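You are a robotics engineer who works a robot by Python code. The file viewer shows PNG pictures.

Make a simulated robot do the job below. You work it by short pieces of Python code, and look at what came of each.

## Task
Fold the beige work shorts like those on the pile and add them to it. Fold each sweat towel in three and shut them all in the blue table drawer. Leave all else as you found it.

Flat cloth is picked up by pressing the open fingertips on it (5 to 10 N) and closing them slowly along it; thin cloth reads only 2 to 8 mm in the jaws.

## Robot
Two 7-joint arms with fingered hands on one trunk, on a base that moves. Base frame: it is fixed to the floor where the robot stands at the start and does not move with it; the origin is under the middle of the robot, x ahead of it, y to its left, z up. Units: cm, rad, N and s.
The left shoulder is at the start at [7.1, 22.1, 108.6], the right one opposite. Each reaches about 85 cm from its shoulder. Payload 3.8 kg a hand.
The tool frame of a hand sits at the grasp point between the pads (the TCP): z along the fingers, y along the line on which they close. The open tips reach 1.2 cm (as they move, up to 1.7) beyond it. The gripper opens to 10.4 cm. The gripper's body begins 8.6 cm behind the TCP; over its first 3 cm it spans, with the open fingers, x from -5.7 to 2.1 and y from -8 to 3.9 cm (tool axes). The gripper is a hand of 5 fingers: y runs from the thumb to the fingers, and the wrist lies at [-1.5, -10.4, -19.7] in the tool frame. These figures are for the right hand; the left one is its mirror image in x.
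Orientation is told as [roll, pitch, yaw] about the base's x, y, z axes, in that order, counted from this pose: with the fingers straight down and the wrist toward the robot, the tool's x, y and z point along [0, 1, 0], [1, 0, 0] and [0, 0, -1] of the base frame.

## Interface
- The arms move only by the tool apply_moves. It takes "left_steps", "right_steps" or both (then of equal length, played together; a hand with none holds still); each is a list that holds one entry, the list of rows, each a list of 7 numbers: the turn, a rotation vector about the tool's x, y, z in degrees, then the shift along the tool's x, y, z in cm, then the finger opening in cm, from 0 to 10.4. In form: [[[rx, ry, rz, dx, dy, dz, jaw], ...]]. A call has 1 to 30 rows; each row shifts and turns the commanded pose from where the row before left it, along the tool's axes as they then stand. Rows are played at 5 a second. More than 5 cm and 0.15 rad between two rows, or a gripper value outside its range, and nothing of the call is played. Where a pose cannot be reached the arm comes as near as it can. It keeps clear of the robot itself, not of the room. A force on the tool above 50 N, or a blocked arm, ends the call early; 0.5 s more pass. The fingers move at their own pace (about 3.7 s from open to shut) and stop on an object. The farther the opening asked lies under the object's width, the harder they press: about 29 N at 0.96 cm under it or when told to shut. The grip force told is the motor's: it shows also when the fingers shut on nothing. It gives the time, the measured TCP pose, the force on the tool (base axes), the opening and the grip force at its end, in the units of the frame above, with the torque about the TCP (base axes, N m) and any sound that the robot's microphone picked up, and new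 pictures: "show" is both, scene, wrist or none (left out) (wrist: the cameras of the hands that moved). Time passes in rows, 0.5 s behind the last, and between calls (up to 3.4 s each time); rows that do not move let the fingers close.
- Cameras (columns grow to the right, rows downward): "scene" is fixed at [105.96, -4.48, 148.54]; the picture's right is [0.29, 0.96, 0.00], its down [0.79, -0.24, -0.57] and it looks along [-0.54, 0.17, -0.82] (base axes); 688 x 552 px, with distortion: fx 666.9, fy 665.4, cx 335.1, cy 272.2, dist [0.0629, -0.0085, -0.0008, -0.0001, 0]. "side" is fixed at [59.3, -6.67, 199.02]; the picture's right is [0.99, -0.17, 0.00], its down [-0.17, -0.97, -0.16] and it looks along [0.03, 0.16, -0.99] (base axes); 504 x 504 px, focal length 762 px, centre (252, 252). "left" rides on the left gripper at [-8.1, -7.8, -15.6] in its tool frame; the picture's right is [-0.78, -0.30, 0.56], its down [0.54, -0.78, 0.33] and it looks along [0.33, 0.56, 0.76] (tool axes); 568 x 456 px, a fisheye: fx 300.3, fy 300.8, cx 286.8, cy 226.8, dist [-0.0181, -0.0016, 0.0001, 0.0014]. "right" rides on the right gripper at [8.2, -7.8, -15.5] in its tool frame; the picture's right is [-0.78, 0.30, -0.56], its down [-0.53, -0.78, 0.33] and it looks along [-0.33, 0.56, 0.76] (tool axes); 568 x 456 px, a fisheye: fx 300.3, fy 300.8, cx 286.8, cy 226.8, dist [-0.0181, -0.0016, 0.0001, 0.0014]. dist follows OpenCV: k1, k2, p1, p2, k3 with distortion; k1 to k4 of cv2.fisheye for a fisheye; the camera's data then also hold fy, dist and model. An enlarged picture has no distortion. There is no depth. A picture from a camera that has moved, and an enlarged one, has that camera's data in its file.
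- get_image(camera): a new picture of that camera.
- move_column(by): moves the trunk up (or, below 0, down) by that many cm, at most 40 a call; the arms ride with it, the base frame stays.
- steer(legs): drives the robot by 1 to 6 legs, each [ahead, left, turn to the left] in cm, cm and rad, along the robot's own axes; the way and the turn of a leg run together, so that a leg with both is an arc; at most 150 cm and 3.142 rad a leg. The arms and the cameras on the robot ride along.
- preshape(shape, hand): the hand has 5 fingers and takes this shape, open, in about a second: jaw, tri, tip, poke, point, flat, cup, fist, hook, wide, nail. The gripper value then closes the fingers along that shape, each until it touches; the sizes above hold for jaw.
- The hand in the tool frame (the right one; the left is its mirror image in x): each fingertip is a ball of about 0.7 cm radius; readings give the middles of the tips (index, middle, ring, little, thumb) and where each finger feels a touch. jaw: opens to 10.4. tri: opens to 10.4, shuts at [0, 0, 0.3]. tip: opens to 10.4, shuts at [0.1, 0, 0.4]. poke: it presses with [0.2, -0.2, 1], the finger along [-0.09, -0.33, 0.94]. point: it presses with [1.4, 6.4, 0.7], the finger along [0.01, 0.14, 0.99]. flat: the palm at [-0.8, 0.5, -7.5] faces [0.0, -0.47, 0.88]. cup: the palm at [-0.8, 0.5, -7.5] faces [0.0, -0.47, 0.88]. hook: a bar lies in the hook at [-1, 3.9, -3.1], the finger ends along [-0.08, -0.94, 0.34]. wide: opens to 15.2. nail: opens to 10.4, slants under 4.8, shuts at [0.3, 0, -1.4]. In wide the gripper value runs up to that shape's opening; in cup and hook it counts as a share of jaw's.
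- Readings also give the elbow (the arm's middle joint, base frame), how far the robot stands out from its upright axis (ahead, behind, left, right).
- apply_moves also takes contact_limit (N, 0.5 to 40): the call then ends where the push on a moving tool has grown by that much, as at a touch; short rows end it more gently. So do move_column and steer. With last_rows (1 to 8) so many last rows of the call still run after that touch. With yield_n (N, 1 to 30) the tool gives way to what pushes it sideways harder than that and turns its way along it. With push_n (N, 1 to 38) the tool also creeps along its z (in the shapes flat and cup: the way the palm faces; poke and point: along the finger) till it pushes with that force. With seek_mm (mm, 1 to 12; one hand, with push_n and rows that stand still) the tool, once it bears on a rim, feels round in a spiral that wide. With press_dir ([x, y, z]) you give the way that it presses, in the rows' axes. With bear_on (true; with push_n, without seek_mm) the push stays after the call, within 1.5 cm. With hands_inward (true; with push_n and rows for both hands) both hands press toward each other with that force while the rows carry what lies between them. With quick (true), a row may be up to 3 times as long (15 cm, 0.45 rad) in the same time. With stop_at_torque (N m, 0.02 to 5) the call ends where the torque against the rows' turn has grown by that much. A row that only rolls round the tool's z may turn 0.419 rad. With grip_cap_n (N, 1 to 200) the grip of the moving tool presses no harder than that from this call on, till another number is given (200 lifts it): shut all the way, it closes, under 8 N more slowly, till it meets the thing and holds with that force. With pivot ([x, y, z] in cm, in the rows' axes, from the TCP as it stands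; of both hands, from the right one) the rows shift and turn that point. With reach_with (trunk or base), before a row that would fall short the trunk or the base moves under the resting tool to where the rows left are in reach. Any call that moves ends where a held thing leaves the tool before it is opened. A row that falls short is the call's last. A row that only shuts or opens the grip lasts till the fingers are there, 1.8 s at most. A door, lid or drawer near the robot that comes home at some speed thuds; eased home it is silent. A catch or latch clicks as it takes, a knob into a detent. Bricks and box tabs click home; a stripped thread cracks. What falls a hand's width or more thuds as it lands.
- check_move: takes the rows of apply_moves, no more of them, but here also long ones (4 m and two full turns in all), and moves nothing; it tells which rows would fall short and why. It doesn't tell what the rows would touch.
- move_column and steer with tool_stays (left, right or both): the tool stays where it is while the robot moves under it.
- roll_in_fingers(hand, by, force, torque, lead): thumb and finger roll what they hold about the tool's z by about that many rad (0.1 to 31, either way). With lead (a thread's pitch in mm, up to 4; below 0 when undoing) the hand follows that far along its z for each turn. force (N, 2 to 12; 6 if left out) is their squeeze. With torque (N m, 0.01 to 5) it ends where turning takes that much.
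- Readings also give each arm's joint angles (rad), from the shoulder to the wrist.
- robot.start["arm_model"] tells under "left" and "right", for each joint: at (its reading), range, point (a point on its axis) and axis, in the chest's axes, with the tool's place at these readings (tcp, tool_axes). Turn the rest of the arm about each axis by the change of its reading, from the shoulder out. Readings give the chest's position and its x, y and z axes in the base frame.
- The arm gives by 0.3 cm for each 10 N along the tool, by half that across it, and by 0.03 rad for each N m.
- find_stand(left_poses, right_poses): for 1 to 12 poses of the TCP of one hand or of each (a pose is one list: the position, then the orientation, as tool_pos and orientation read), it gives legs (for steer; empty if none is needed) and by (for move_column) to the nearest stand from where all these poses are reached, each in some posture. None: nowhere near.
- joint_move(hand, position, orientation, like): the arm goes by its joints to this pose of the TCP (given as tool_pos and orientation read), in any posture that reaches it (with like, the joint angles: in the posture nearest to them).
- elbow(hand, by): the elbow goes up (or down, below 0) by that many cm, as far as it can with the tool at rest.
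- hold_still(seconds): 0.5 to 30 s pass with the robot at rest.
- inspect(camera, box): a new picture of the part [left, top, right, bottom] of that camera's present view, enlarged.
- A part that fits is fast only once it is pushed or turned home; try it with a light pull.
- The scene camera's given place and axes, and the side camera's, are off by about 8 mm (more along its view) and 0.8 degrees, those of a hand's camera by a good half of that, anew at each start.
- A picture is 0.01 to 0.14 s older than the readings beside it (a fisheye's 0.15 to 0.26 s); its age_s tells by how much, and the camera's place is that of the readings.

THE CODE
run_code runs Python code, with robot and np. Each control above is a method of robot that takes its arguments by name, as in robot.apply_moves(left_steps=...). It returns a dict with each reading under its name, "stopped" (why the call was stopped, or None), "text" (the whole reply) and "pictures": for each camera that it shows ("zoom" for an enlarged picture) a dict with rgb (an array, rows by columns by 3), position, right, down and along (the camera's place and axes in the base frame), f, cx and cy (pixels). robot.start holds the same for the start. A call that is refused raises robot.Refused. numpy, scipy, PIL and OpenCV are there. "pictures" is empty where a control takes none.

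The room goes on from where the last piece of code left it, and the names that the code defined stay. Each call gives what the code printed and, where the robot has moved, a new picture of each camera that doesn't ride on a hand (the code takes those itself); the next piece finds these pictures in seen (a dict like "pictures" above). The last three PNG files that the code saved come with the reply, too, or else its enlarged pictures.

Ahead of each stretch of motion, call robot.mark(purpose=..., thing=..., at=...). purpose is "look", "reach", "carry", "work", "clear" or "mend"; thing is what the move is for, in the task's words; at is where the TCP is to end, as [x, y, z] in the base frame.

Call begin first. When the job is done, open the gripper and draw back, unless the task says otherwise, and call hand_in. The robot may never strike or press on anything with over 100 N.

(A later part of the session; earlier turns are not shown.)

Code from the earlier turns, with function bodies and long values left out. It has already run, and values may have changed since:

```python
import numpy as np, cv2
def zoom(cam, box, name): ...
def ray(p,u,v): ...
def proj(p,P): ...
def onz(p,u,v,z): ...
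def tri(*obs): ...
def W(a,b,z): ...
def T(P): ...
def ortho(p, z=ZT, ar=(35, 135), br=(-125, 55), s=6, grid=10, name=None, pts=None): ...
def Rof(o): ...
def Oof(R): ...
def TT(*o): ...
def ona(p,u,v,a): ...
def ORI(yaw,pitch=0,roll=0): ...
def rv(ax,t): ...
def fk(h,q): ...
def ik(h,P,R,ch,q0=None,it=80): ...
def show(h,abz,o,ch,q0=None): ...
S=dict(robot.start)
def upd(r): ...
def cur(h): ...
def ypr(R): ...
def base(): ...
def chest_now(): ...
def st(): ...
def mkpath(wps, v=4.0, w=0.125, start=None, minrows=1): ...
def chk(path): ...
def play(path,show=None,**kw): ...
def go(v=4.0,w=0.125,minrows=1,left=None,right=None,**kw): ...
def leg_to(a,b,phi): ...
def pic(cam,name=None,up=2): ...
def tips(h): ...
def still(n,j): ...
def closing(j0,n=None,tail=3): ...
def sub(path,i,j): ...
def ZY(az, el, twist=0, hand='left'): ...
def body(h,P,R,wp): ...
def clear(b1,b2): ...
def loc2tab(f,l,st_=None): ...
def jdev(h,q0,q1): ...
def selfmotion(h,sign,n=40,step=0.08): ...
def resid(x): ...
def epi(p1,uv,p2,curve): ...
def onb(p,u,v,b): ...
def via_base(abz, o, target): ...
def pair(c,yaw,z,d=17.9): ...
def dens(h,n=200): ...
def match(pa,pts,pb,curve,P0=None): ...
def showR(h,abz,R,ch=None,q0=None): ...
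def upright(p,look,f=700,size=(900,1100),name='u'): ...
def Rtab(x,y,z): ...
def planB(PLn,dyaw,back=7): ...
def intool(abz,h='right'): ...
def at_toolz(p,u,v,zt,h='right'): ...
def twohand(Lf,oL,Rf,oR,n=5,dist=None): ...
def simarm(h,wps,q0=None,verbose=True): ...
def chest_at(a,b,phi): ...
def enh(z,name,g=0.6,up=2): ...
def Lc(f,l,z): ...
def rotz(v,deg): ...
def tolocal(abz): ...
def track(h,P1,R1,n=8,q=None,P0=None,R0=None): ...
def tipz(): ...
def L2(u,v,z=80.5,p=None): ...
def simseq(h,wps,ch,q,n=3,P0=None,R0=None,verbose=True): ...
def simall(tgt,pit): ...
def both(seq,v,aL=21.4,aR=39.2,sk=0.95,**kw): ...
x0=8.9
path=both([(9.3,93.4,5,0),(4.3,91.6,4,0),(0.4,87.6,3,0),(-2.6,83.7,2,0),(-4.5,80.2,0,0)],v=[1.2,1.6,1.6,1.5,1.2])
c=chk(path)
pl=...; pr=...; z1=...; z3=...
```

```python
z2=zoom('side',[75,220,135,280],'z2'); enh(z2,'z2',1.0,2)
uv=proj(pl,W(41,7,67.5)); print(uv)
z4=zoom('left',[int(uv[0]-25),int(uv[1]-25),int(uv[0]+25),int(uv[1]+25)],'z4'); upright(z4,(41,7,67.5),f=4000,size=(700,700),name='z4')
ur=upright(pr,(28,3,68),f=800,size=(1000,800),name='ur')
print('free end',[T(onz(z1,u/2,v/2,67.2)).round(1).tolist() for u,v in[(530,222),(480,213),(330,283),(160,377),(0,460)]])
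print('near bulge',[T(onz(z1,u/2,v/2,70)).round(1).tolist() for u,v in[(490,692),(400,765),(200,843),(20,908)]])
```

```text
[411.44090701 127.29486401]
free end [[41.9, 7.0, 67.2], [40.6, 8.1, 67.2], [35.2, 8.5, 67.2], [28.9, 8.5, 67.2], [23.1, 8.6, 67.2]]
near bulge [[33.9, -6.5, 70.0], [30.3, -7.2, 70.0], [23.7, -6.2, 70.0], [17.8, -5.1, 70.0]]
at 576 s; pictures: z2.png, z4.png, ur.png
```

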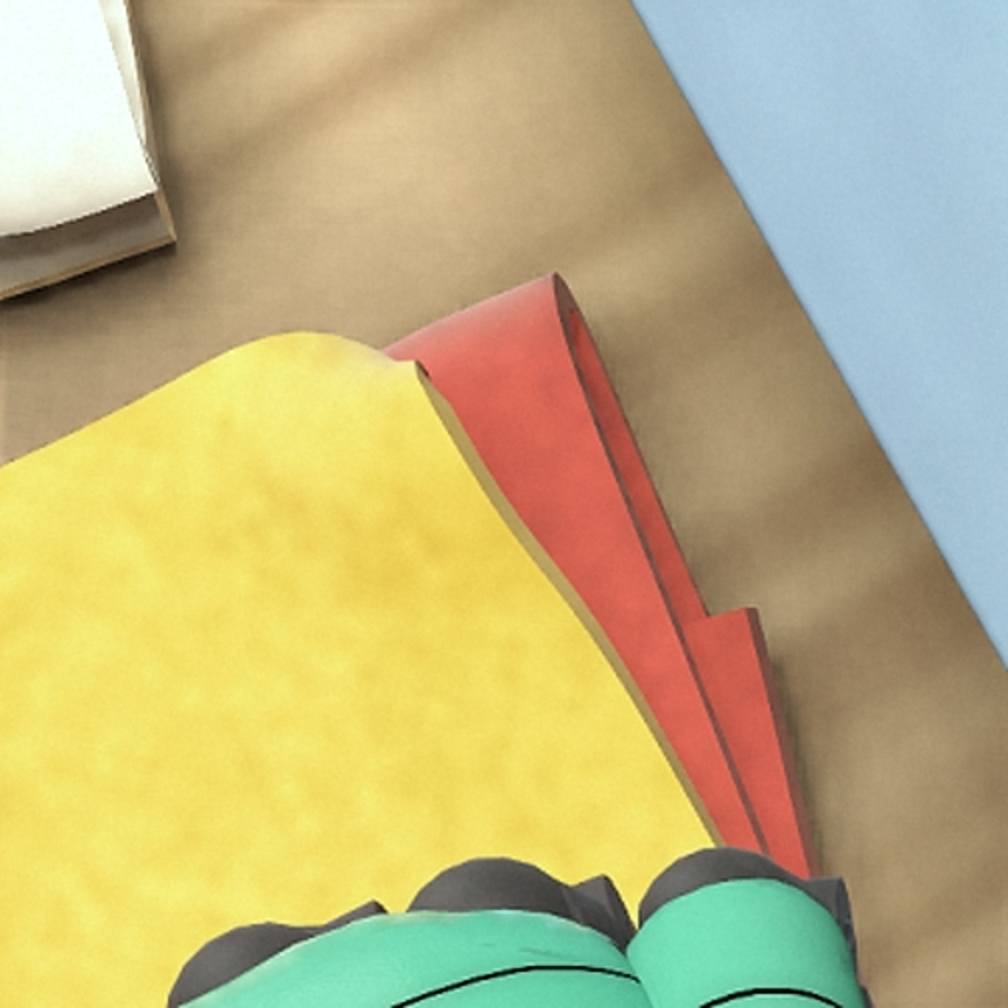

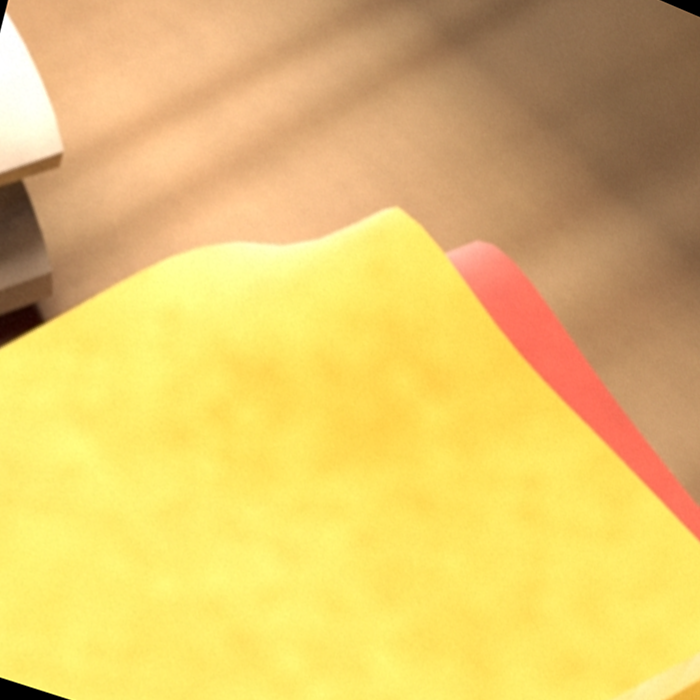

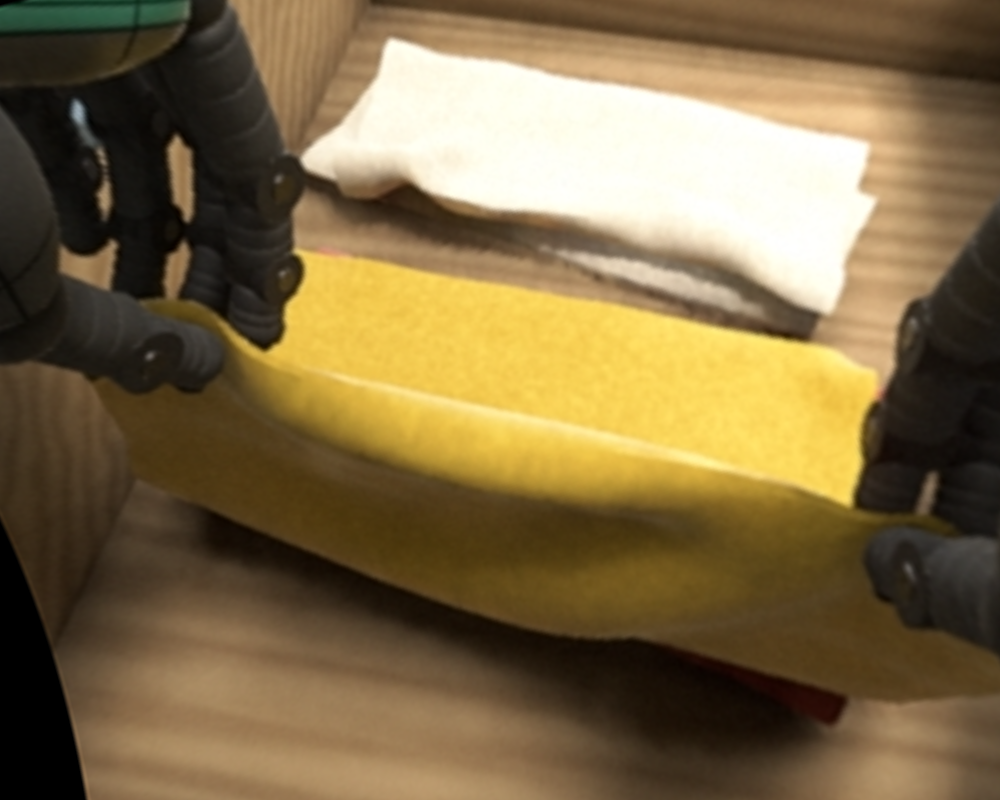

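```python
def both2(seq,v,aL=21.4,aR=39.2,**kw):
    wl=[((aL,b+sk,z),(80-sk*5.8,p,-3.5),j) for b,z,p,j,sk in seq]; wr=[((aR,b-sk,z),(95-sk*5.8,p,2),j) for b,z,p,j,sk in seq]
    simarm('left',wl[-1:]); simarm('right',wr[-1:])
    return mkpath({'left':wl,'right':wr},v=v,**kw)
path=both2([(-0.7,79.7,-3,0,0.85),(2.8,77.2,-6,0,0.7),(5.3,73.9,-9,0,0.55),(6.5,71.0,-12,0,0.45)],v=[1.3,1.3,1.2,0.9]); c=chk(path); print(c[0],c[1][:40])
if c[1].startswith('every'):
    robot.mark(purpose='work',thing='yellow sweat towel, fold in three',at=list(W(39.2,6.05,71)))
    r=play(path,contact_limit=8); st()
    pl=pic('left'); pr=pic('right'); pc=pic('scene'); ps=pic('side')
    ul=upright(pl,(31,2,69),f=650,size=(1000,800),name='ul')
    ur=upright(pr,(28,2,69),f=650,size=(1000,800),name='ur')
    z1=zoom('side',[0,200,190,390],'z1'); enh(z1,'z1',0.8,2)
```

```text
left [21.4  7.  71. ] err 0.00 [ 0.81  0.28 -1.2   1.14  0.54 -0.95  0.8 ] elbow [ -5.2 -20.1 102.4] wrist [17.4  1.5 92.4]
right [39.2  6.  71. ] err 0.00 [ 0.49  0.34 -0.62  1.26  0.39 -1.05  0.38] elbow [ 51.8 -30.8  98.3] wrist [41.6  0.  92.4]
14 every row is in reach
left fingertips at
t 582.9 stopped None base [ 20.23 -45.33   1.5 ] chest [ 20.45 -46.38 123.06] travel [-30.2, 15.4]
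  left [21.42  6.87 70.99] [ 77.6 -12.1  -3.2] gap 0.84 gf 16.5 F [0.28 0.75 0.  ] elb [ -5. -20. 102.] q [ 0.8   0.27 -1.18  1.14  0.52 -0.97  0.79]
  right [39.25  5.97 71.  ] [ 92.  -12.2   2.1] gap 0.81 gf 16.3 F [0.36 0.4  0.2 ] elb [ 51. -31.  98.] q [ 0.48  0.32 -0.58  1.27  0.37 -1.06  0.36]
at 583 s; pictures: scene, side, ul.png, ur.png, z1.png
```

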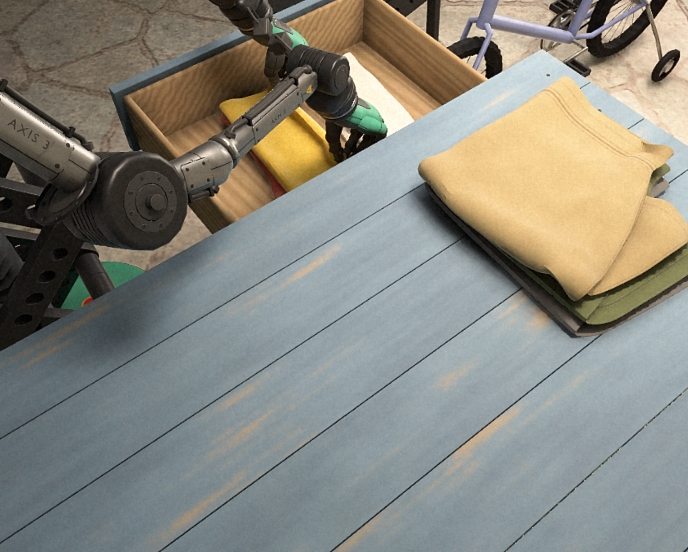

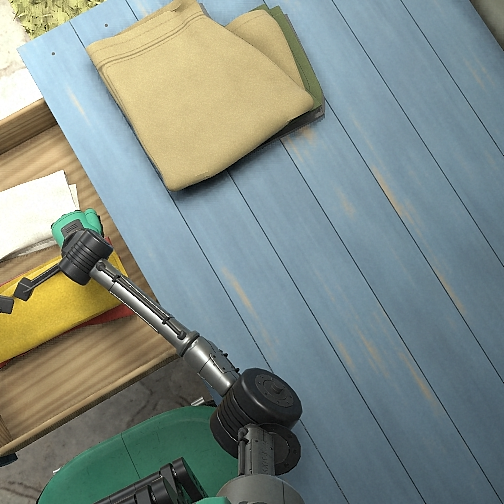

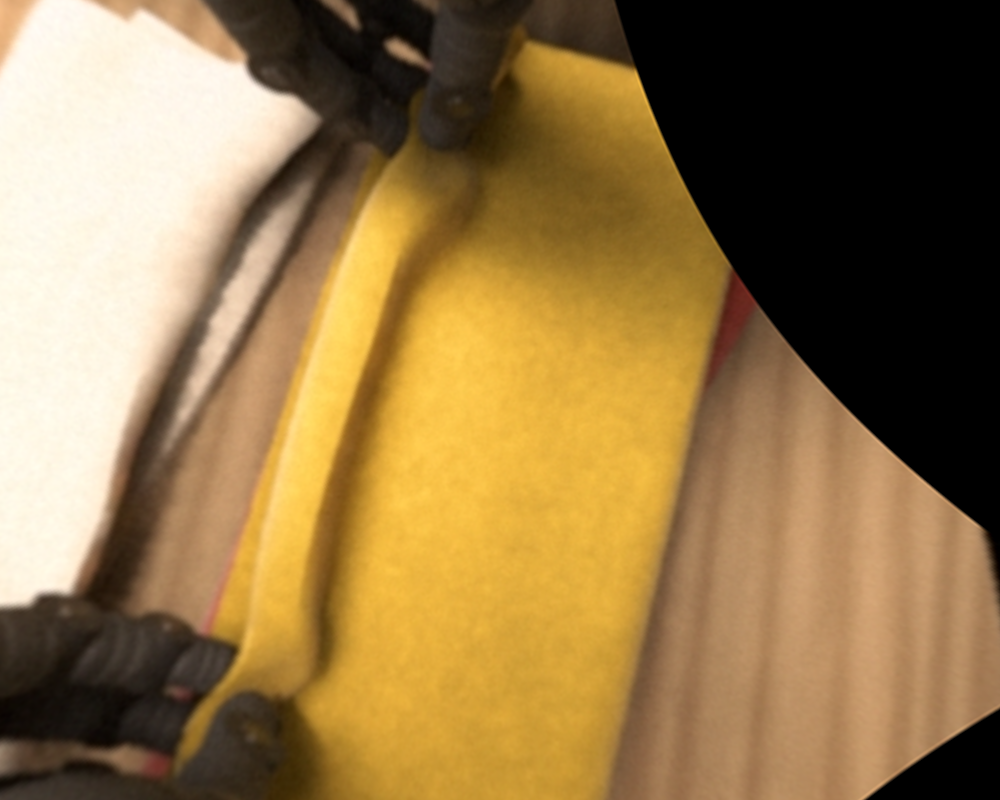

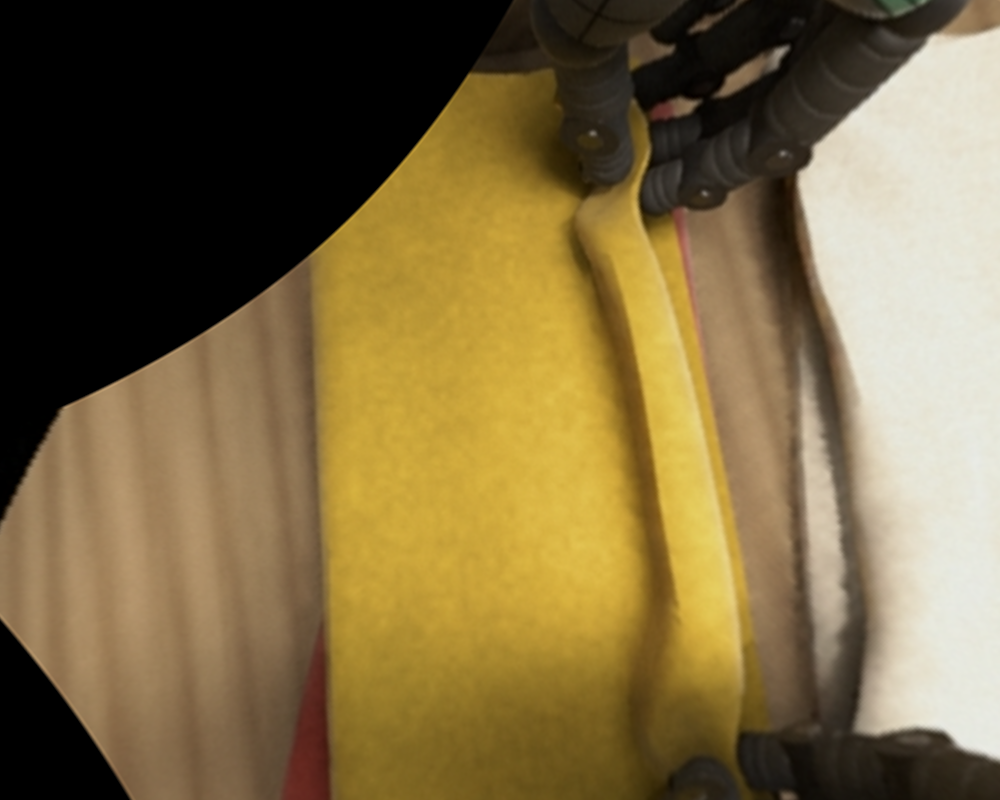

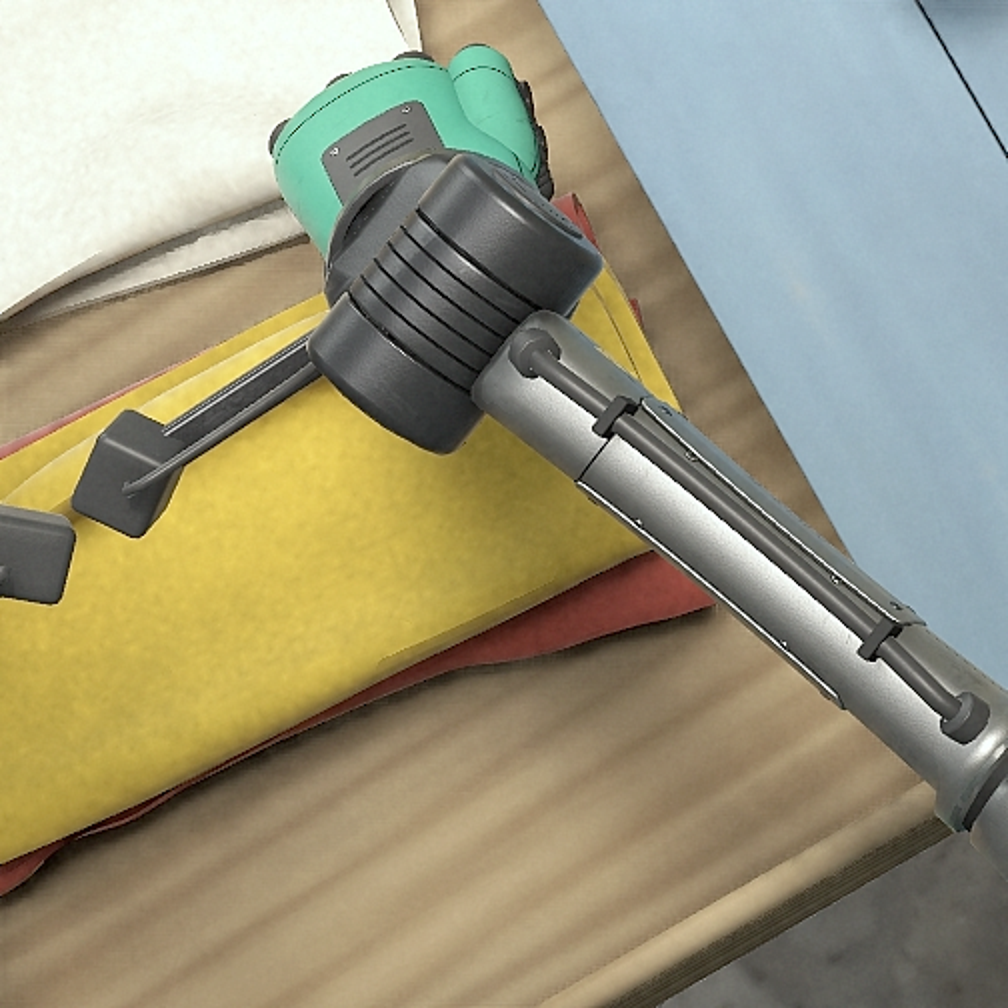

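```python
path=both2([(7.2,71.0,-12,1.6,0.45),(7.7,71.6,-12,3.0,0.45),(8.3,75,-9,3.2,0.45),(7.0,84,0,3.2,0.45)],v=[0.22,0.25,1.2,2.6]); c=chk(path); print(c[0],c[1][:40])
if c[1].startswith('every'):
    robot.mark(purpose='clear',thing='yellow sweat towel',at=list(W(39.2,6.5,84)))
    r=play(path); st()
    pl=pic('left'); pr=pic('right'); pc=pic('scene'); ps=pic('side')
    _=ortho(pl,69,(8,50),(-18,33),s=18,grid=5,name='ul')
    _=ortho(pr,69,(8,50),(-18,33),s=18,grid=5,name='ur')
    z3=zoom('scene',[190,30,420,210],'z3'); enh(z3,'z3',0.9,2)
```

```text
left [21.4  7.4 84. ] err 0.01 [ 0.83  0.48 -1.13  1.64  0.41 -1.15  0.95] elbow [-11.  -20.4 104.1] wrist [ 16.5  -2.2 103.6]
right [39.2  6.6 84. ] err 0.01 [ 0.41  0.46 -0.51  1.74  0.33 -1.21  0.46] elbow [ 55.3 -33.4  98.5] wrist [ 41.8  -3.8 103.7]
14 every row is in reach
left fingertips at
t 586.1 stopped None base [ 20.23 -45.34   1.5 ] chest [ 20.45 -46.39 123.03] travel [-30.2, 15.4]
  left [21.34  7.48 84.02] [77.3 -0.2 -3.7] gap 3.19 gf 0.0 F [ 0.5   0.77 -0.7 ] elb [-11. -20. 104.] q [ 0.84  0.48 -1.14  1.64  0.42 -1.15  0.95]
  right [39.24  6.53 83.99] [92.6  0.1  2. ] gap 3.08 gf 0.0 F [0.61 0.2  0.1 ] elb [ 56. -33.  99.] q [ 0.41  0.47 -0.52  1.74  0.34 -1.2   0.47]
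at 586 s; pictures: scene, side, ul.png, ur.png, z3.png
```

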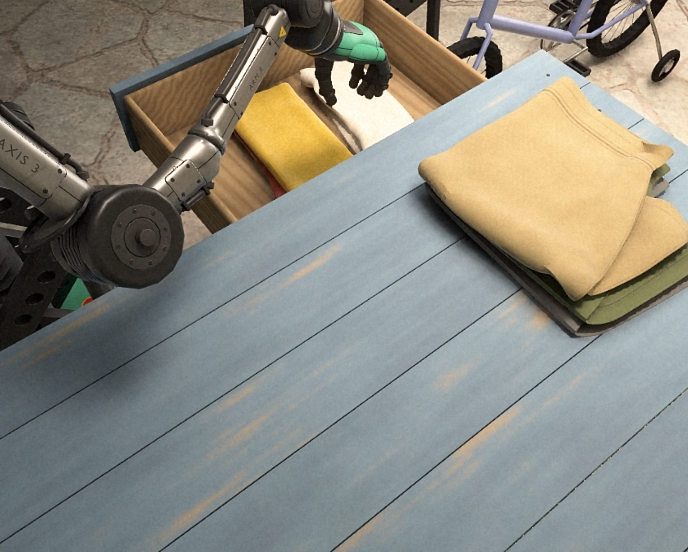

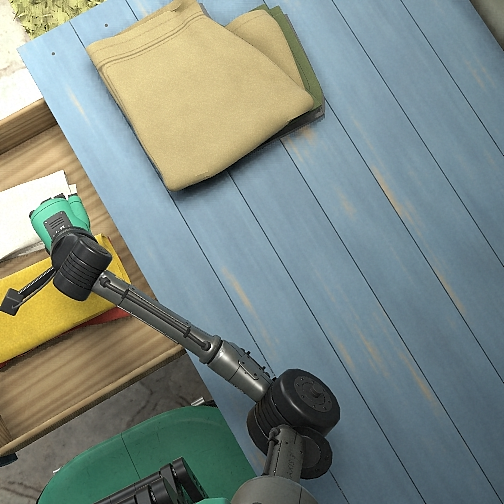

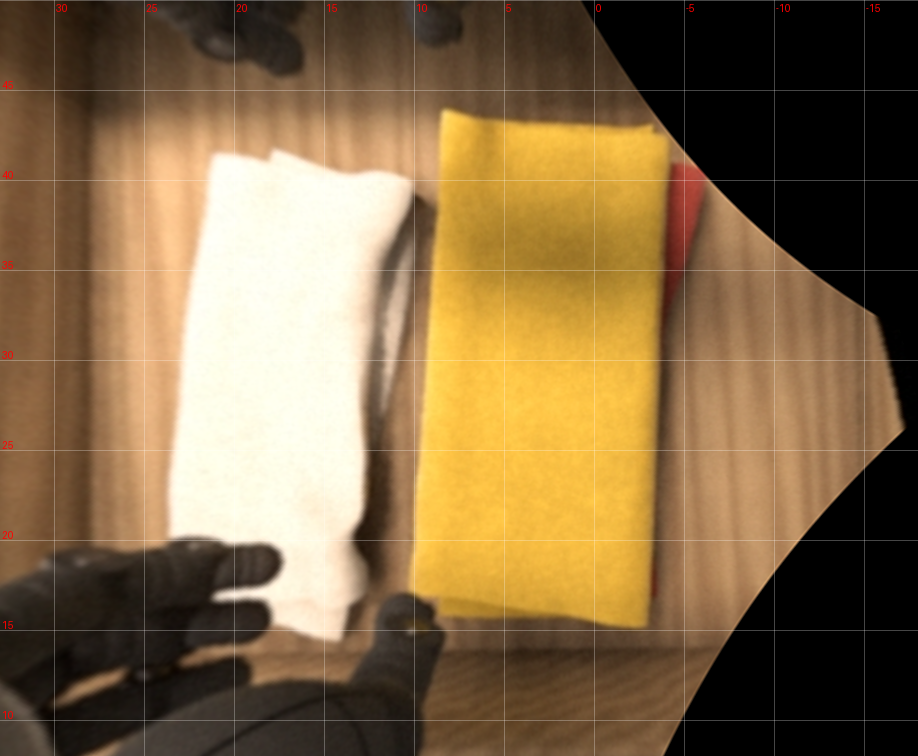

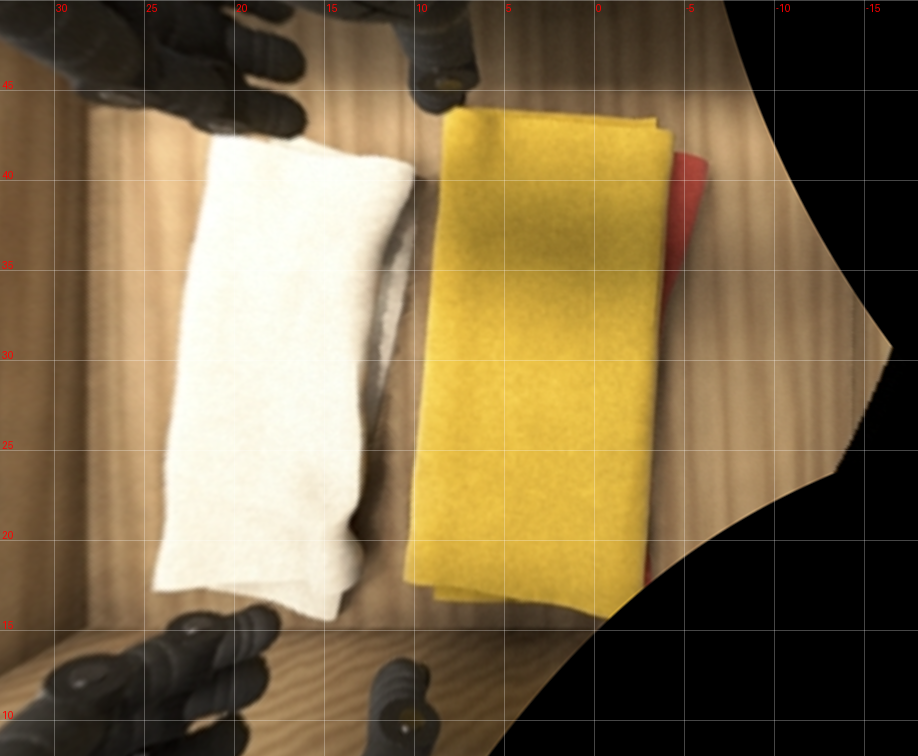

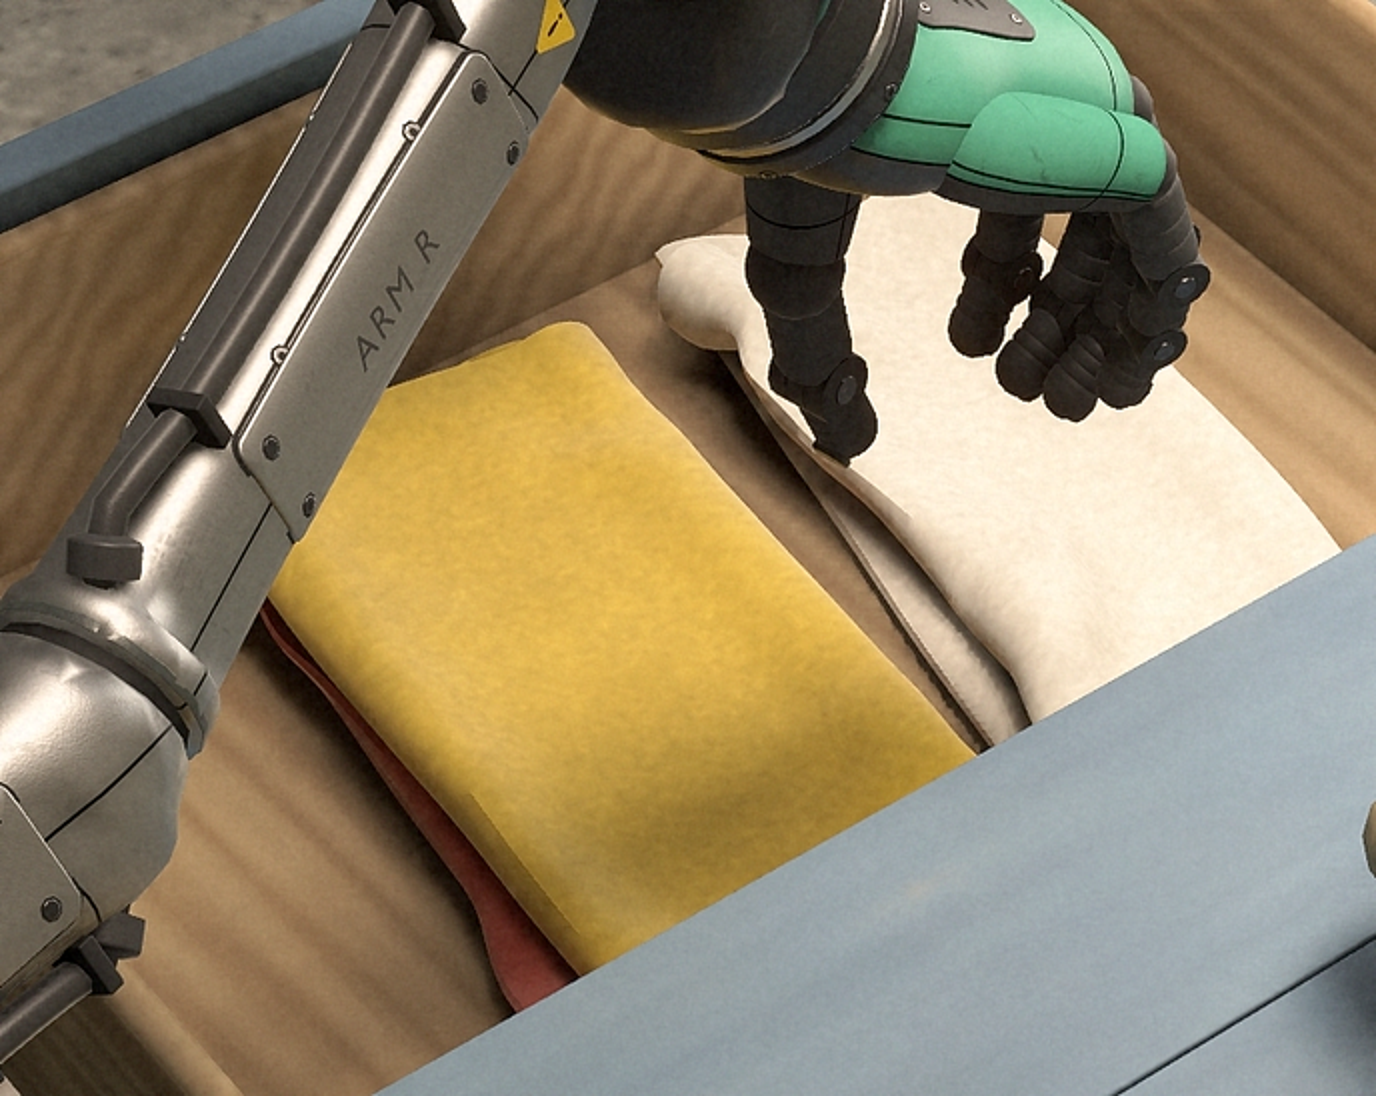

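```python
print('yellow top',TT((pc,285,83.5),(pl,*proj(pl,W(17,10.1,69)))))
wl=[((13,7.5,88.5),(45,10,-2),3.0),((5.0,6.5,89.5),(0,22,0),2.8)]
wr=[((40.5,3,95),(93,8,1),3.2),((41.5,0,105),(93,18,0),3.2)]
simarm('left',wl); simarm('right',wr)
path=mkpath({'left':wl,'right':wr},v=3.5); c=chk(path); print(c[0],c[1][:40])
# reach with the trunk 11 lower (chest comes about 3.6 forward)
c_,Rc_=chest_now(); hdv=np.array([np.cos(S['robot x, y, heading'][2]),np.sin(S['robot x, y, heading'][2]),0])
print(np.round(Rc_,3)); 
chl=(c_+3.6*hdv+np.array([0,0,-11]),Rc_)
q=simseq('left',[((5,6.5,89.5),(0,22,0))],chest_now(),np.array(S['left_joint angles']),n=8,P0=cur('left')[0],R0=cur('left')[1])
simseq('left',[((5,6.5,78.5),(0,22,0)),((6.2,6.5,69.6),(0,22,0)),((18,6.5,69.6),(0,22,0)),((30,6.5,69.6),(0,22,0)),((43,6.5,69.6),(0,22,0)),((41,6.5,82),(0,22,0))],chl,q);
```

```text
yellow top (array([17.14,  9.78, 69.56]), [0.11, 0.11])
left [13.   7.5 88.5] err 0.02 [ 0.92  0.91 -1.17  1.78  1.06 -0.65  0.14] elbow [-21.5 -23.5 110.5] wrist [  1.8  -0.7 106. ]
left [ 5.   6.5 89.5] err 0.01 [ 0.96  0.9  -1.11  1.27  2.28 -1.15 -1.55] elbow [-21.3 -22.7 111.3] wrist [-12.1   8.  103.9]
right [40.5  3.  95. ] err 0.00 [ 0.35  0.61 -0.4   2.13  0.37 -1.36  0.53] elbow [ 59.1 -35.5 100. ] wrist [ 43. -10. 113.]
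right [ 41.5   0.  105. ] err 0.00 [ 0.34  0.69 -0.26  2.4   0.4  -1.46  0.57] elbow [ 61.4 -36.2 101.5] wrist [ 43.8 -15.9 120.5]
12 every row is in reach
left fingertips at
[[-0.278 -0.96  -0.018]
 [ 0.958 -0.278  0.062]
 [-0.064  0.     0.998]]
l [ 5.   6.5 89.5] e0.0 [ 0.89  0.87 -0.98  1.27  2.19 -1.18 -1.52] elb [-21. -23. 110.] ext 53
l [ 5.   6.5 78.5] e0.0 [ 0.8   0.99 -0.96  1.46  2.22 -1.11 -1.49] elb [-23. -22. 100.] ext 50
l [ 6.2  6.5 69.6] e0.0 [ 0.73  0.83 -1.    1.24  2.2  -1.08 -1.68] elb [-20. -21.  96.] ext 54
l [18.   6.5 69.6] e0.0 [ 0.79  0.65 -1.1   1.29  2.06 -0.9  -1.49] elb [-15. -19.  94.] ext 53
l [30.   6.5 69.6] e0.0 [ 0.88  0.39 -1.21  1.17  1.95 -0.77 -1.33] elb [ -8. -16.  93.] ext 55
l [43.   6.5 69.6] e0.0 [ 0.96 -0.02 -1.25  0.78  1.91 -0.71 -1.34] elb [  4. -14.  94.] ext 60
l [41.   6.5 82. ] e0.0 [ 1.15  0.22 -1.32  1.24  1.81 -0.72 -0.89] elb [ -3. -11.  99.] ext 54
at 586 s; pictures: scene, side
```

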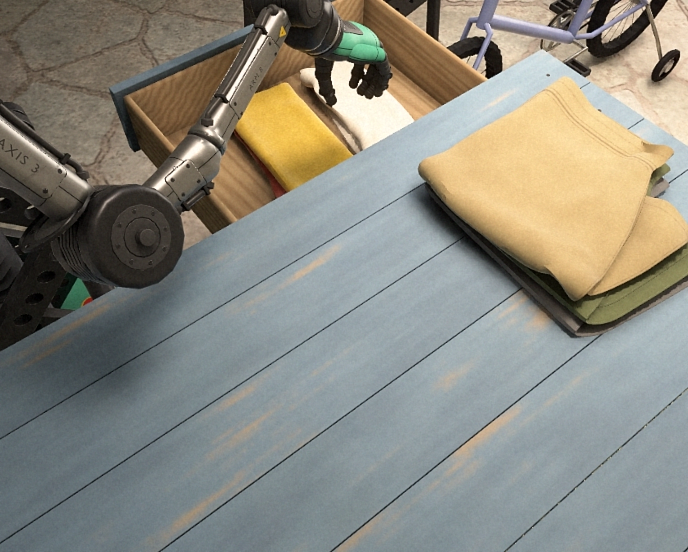

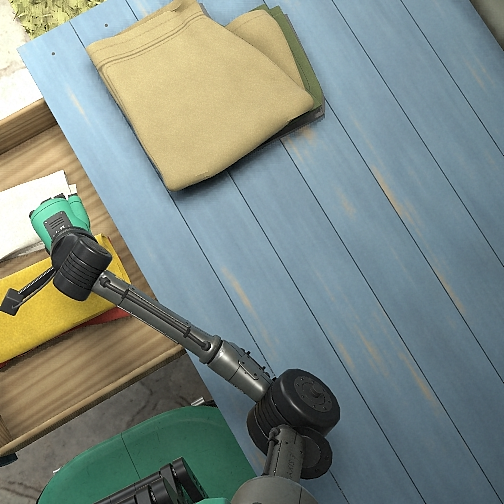

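```python
chl=(c_+4.3*hdv+np.array([0,0,-13]),Rc_)
for pos,o in [((52,-4,110),(85,22,0)),((55,-4,114),(80,28,0)),((58,-8,112),(70,25,0)),((50,2,114),(90,25,0)),((60,-6,110),(75,18,0))]:
    q=simseq('right',[(pos,o)],chest_now(),np.array(S['right_joint angles']),n=10,P0=cur('right')[0],R0=cur('right')[1])
    simseq('right',[((pos[0],pos[1],pos[2]-13),o)],chl,q)
```

```text
r [ 52  -4 110] e2.1 [ 0.1   0.96  0.23  2.43  0.73 -1.37  0.59] elb [ 67. -42. 107.] ext 27
r [52 -4 97] e5.3 [-0.33  1.26  0.63  2.43  1.01 -1.17  0.7 ] elb [ 71. -42. 102.] ext 27
r [ 55  -4 114] e2.9 [ 0.08  1.04  0.36  2.41  0.76 -1.34  0.64] elb [ 69. -43. 109.] ext 28
r [ 55  -4 101] e5.9 [-0.54  1.27  0.96  2.41  1.05 -1.15  0.71] elb [ 71. -44. 104.] ext 28
r [ 58  -8 112] e5.1 [-0.19  1.17  0.59  2.41  0.82 -1.39  0.79] elb [ 70. -46. 113.] ext 28
r [58 -8 99] e8.0 [-1.08  1.25  1.47  2.41  1.12 -1.18  0.8 ] elb [ 71. -47. 107.] ext 28
r [ 50   2 114] e0.0 [ 0.41  0.81  0.02  2.34  0.65 -1.42  0.48] elb [ 65. -36. 105.] ext 30
r [ 50   2 101] e3.3 [ 0.4   1.05  0.05  2.34  0.88 -1.35  0.58] elb [ 69. -34.  97.] ext 30
r [ 60  -6 110] e0.0 [-0.09  0.87  0.53  2.46  0.71 -1.47  0.52] elb [ 66. -46. 105.] ext 27
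r [60 -6 97] e2.9 [-0.39  1.    0.83  2.46  0.95 -1.38  0.56] elb [ 68. -46.  96.] ext 27
at 586 s; pictures: none, as the robot has not moved
```

```python
for pos,o in [((46,10,112),(90,22,0)),((50,12,114),(88,20,0)),((48,14,112),(90,15,0)),((52,14,116),(88,22,0)),((44,12,115),(92,22,0))]:
    q=simseq('right',[(pos,o)],chest_now(),np.array(S['right_joint angles']),n=10,P0=cur('right')[0],R0=cur('right')[1])
    simseq('right',[((pos[0],pos[1],pos[2]-13),o)],chl,q)
```

```text
r [ 46  10 112] e0.0 [ 0.69  0.6  -0.28  2.05  0.47 -1.43  0.44] elb [ 60. -29. 105.] ext 37
r [46 10 99] e0.0 [ 0.59  0.66 -0.21  2.21  0.49 -1.49  0.48] elb [ 61. -27.  91.] ext 33
r [ 50  12 114] e0.0 [ 0.8   0.62 -0.25  1.91  0.53 -1.45  0.37] elb [ 60. -27. 107.] ext 41
r [ 50  12 101] e0.0 [ 0.69  0.68 -0.18  2.08  0.57 -1.51  0.42] elb [ 62. -25.  93.] ext 37
r [ 48  14 112] e0.0 [ 0.87  0.55 -0.32  1.78  0.53 -1.48  0.33] elb [ 59. -25. 107.] ext 44
r [48 14 99] e0.0 [ 0.77  0.61 -0.27  1.96  0.56 -1.54  0.39] elb [ 60. -23.  93.] ext 39
r [ 52  14 116] e0.0 [ 0.86  0.63 -0.24  1.82  0.56 -1.41  0.32] elb [ 61. -26. 108.] ext 43
r [ 52  14 103] e0.0 [ 0.75  0.69 -0.17  2.    0.59 -1.47  0.37] elb [ 62. -24.  94.] ext 39
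r [ 44  12 115] e0.0 [ 0.83  0.53 -0.32  1.95  0.48 -1.47  0.4 ] elb [ 58. -25. 106.] ext 40
r [ 44  12 102] e0.0 [ 0.75  0.58 -0.28  2.12  0.5  -1.55  0.45] elb [ 60. -23.  92.] ext 35
at 586 s; pictures: none, as the robot has not moved
```

```python
wl=[((13,7.5,89.5),(45,10,-2),3.0),((4.5,6.8,91.5),(0,22,0),2.8)]
wr=[((43,9,99),(91,11,1),3.2),((48,12,114),(90,22,0),3.2)]
path=mkpath({'left':wl,'right':wr},v=3.8); c=chk(path); print(c[0],c[1][:40])
if c[1].startswith('every'):
    robot.mark(purpose='reach',thing='blue table drawer handle',at=list(W(6.3,6.8,69.6)))
    r=play(path); st()
    if T(np.array(S['right_elbow']))[2]>=103:
        r=upd(robot.move_column(by=-13)); st()
    pl=pic('left','la'); pr=pic('right'); pc=pic('scene'); ps=pic('side')
    z1=zoom('left',[200,190,420,410],'z1'); enh(z1,'z1',0.8,2)
```

```text
12 every row is in reach
left fingertips at
t 589.1 stopped None base [ 20.23 -45.33   1.5 ] chest [ 20.44 -46.41 123.16] travel [-30.2, 15.4]
  left [ 4.59  6.84 91.54] [-0.2 22.2  0.1] gap 2.89 gf 0.0 F [ 0.33  0.31 -0.6 ] elb [-21. -23. 110.] q [ 0.88  0.87 -0.91  1.28  2.16 -1.23 -1.48]
  right [ 48.02  12.06 114.01] [90.  21.8  0.3] gap 3.08 gf 0.0 F [ 0.35  0.08 -0.2 ] elb [ 60. -27. 106.] q [ 0.78  0.59 -0.25  1.94  0.52 -1.43  0.37]
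t 591.2 stopped None base [ 20.23 -45.33   1.5 ] chest [ 20.73 -42.25 109.62] travel [-17.2, 28.4]
  left [ 4.52  6.86 78.73] [ 0. 22. -0.] gap 2.89 gf 0.0 F [ 0.36  0.4  -0.7 ] elb [-19. -24.  90.] q [ 0.63  0.74 -0.31  1.52  1.79 -1.43 -1.29]
  right [ 48.06  12.02 101.25] [90.  22.2  0. ] gap 3.08 gf 0.0 F [ 0.52  0.55 -0.5 ] elb [ 60. -24.  91.] q [ 0.85  0.6  -0.18  2.1   0.53 -1.53  0.38]
at 591 s; pictures: scene, side, la.png, z1.png
```

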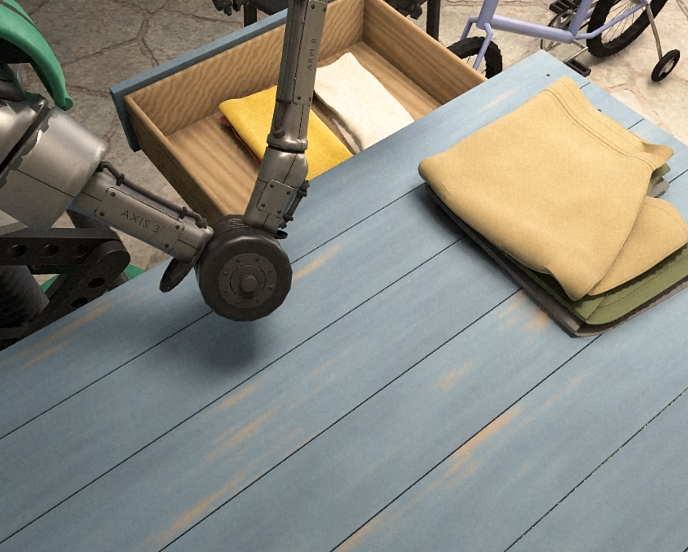

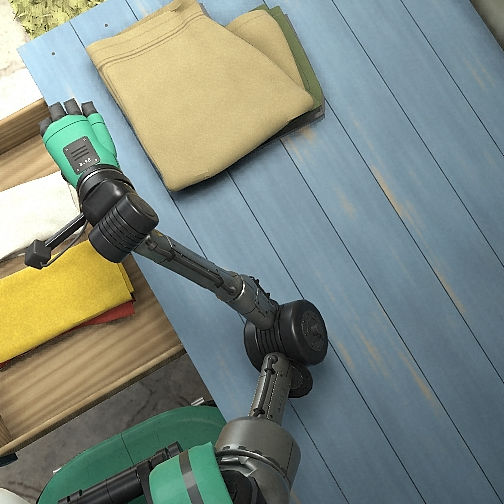

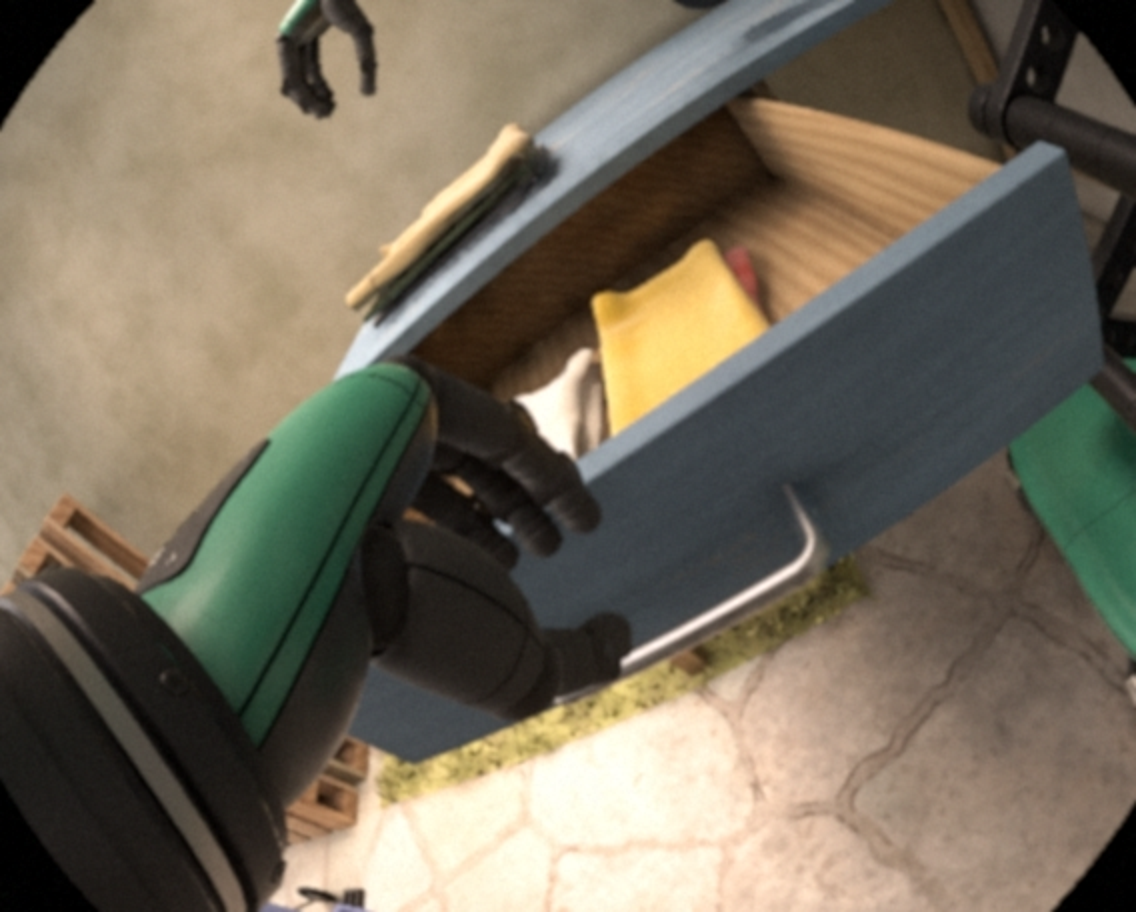

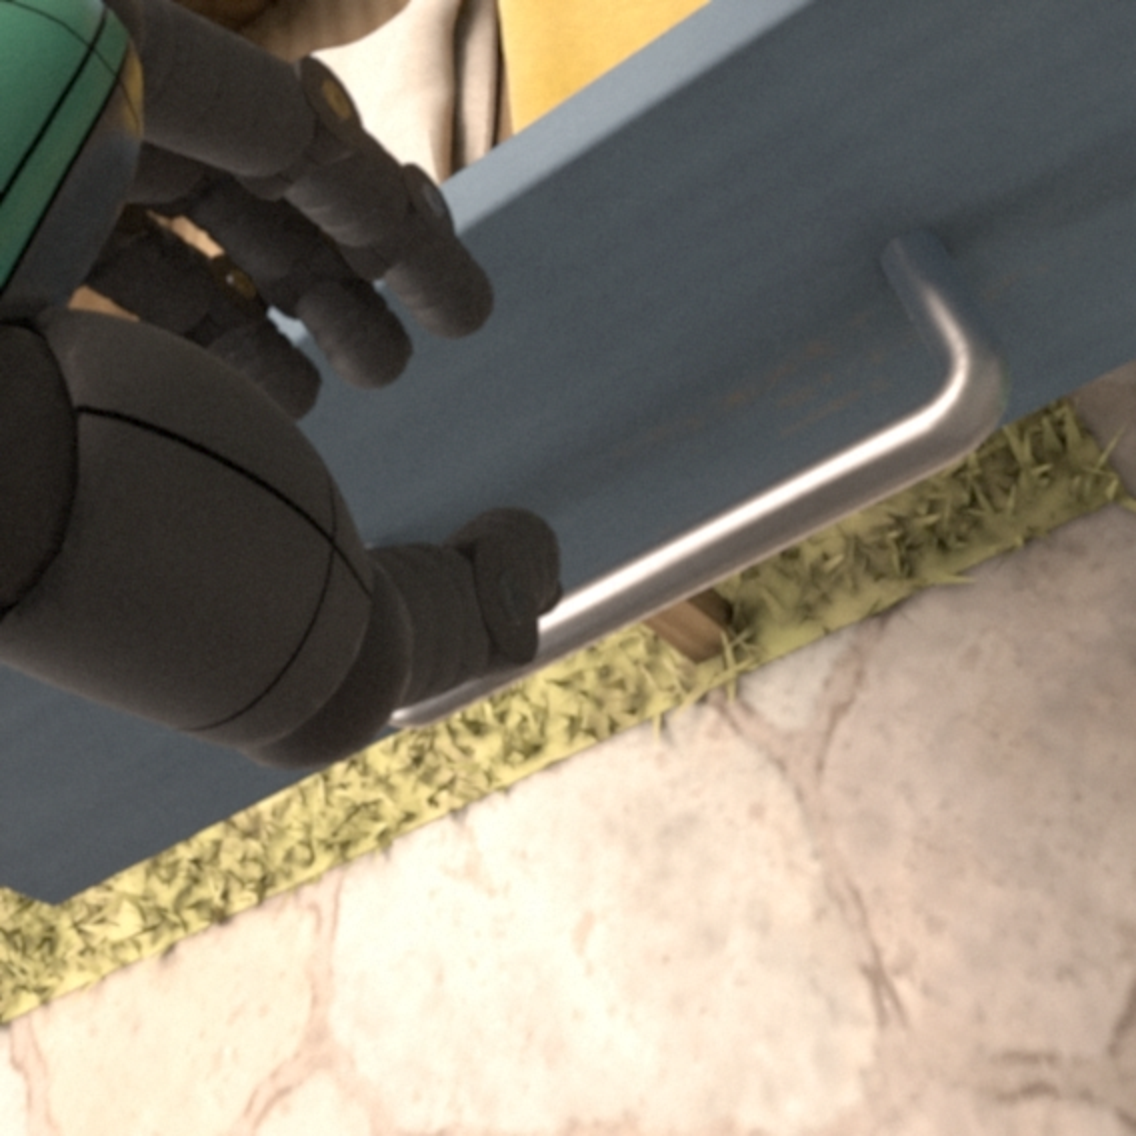

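```python
bar=[T(onz(z1,u/2,v/2,70.1)).round(1) for u,v in[(900,458),(750,530),(560,625),(975,390),(912,250)]]; print(bar)
ab=np.mean([b[0] for b in bar[:3]]); print(ab)
if 5.2<ab<7.2:
    aT=0.5*(ab+0.2)+0.5*6.35
    path=mkpath({'left':[((aT-0.6,7.0,73.5),(0,22,0),2.8),((aT,7.0,69.6),(0,22,0),2.8)]},v=[2.0,1.2]); c=chk(path); print(c[0],c[1][:40])
    r=play(path,contact_limit=6); st()
    z1=zoom('left',[220,190,400,370],'z1'); enh(z1,'z1',0.8,2)
```

```text
[array([ 6.3,  2.6, 70.1]), array([ 6.4,  5.8, 70.1]), array([ 6.4, 10.4, 70.1]), array([ 6.9,  0.9, 70.1]), array([10.6,  0.6, 70.1])]
6.366666666666667
6 every row is in reach
left fingertips at
STOPPED stopped in row 6 (left hand): the force on the tool changed by as much as was asked; the commanded pose now lies on the row's line, as far along as the tool got
t 595.6 stopped stopped in row 6 (left hand): the force on the tool changed by as much as was asked; the commanded pose now lies on the row's line, as far along as the tool got base [ 20.24 -45.34   1.5 ] chest [ 20.7  -42.15 109.61] travel [-17.2, 28.4]
  left [ 6.15  7.04 70.16] [ 0.4 22.8 -0.3] gap 2.81 gf 0.1 F [-3.04  1.02 -0.8 ] elb [-16. -24.  87.] q [ 0.6   0.63 -0.37  1.34  1.73 -1.36 -1.47]
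  right [ 48.02  12.15 101.03] [90.  21.9  0. ] gap 3.08 gf 0.1 F [0.74 0.26 0.  ] elb [ 60. -24.  91.] q [ 0.85  0.6  -0.18  2.1   0.53 -1.53  0.38]
at 596 s; pictures: scene, side, z1.png
```

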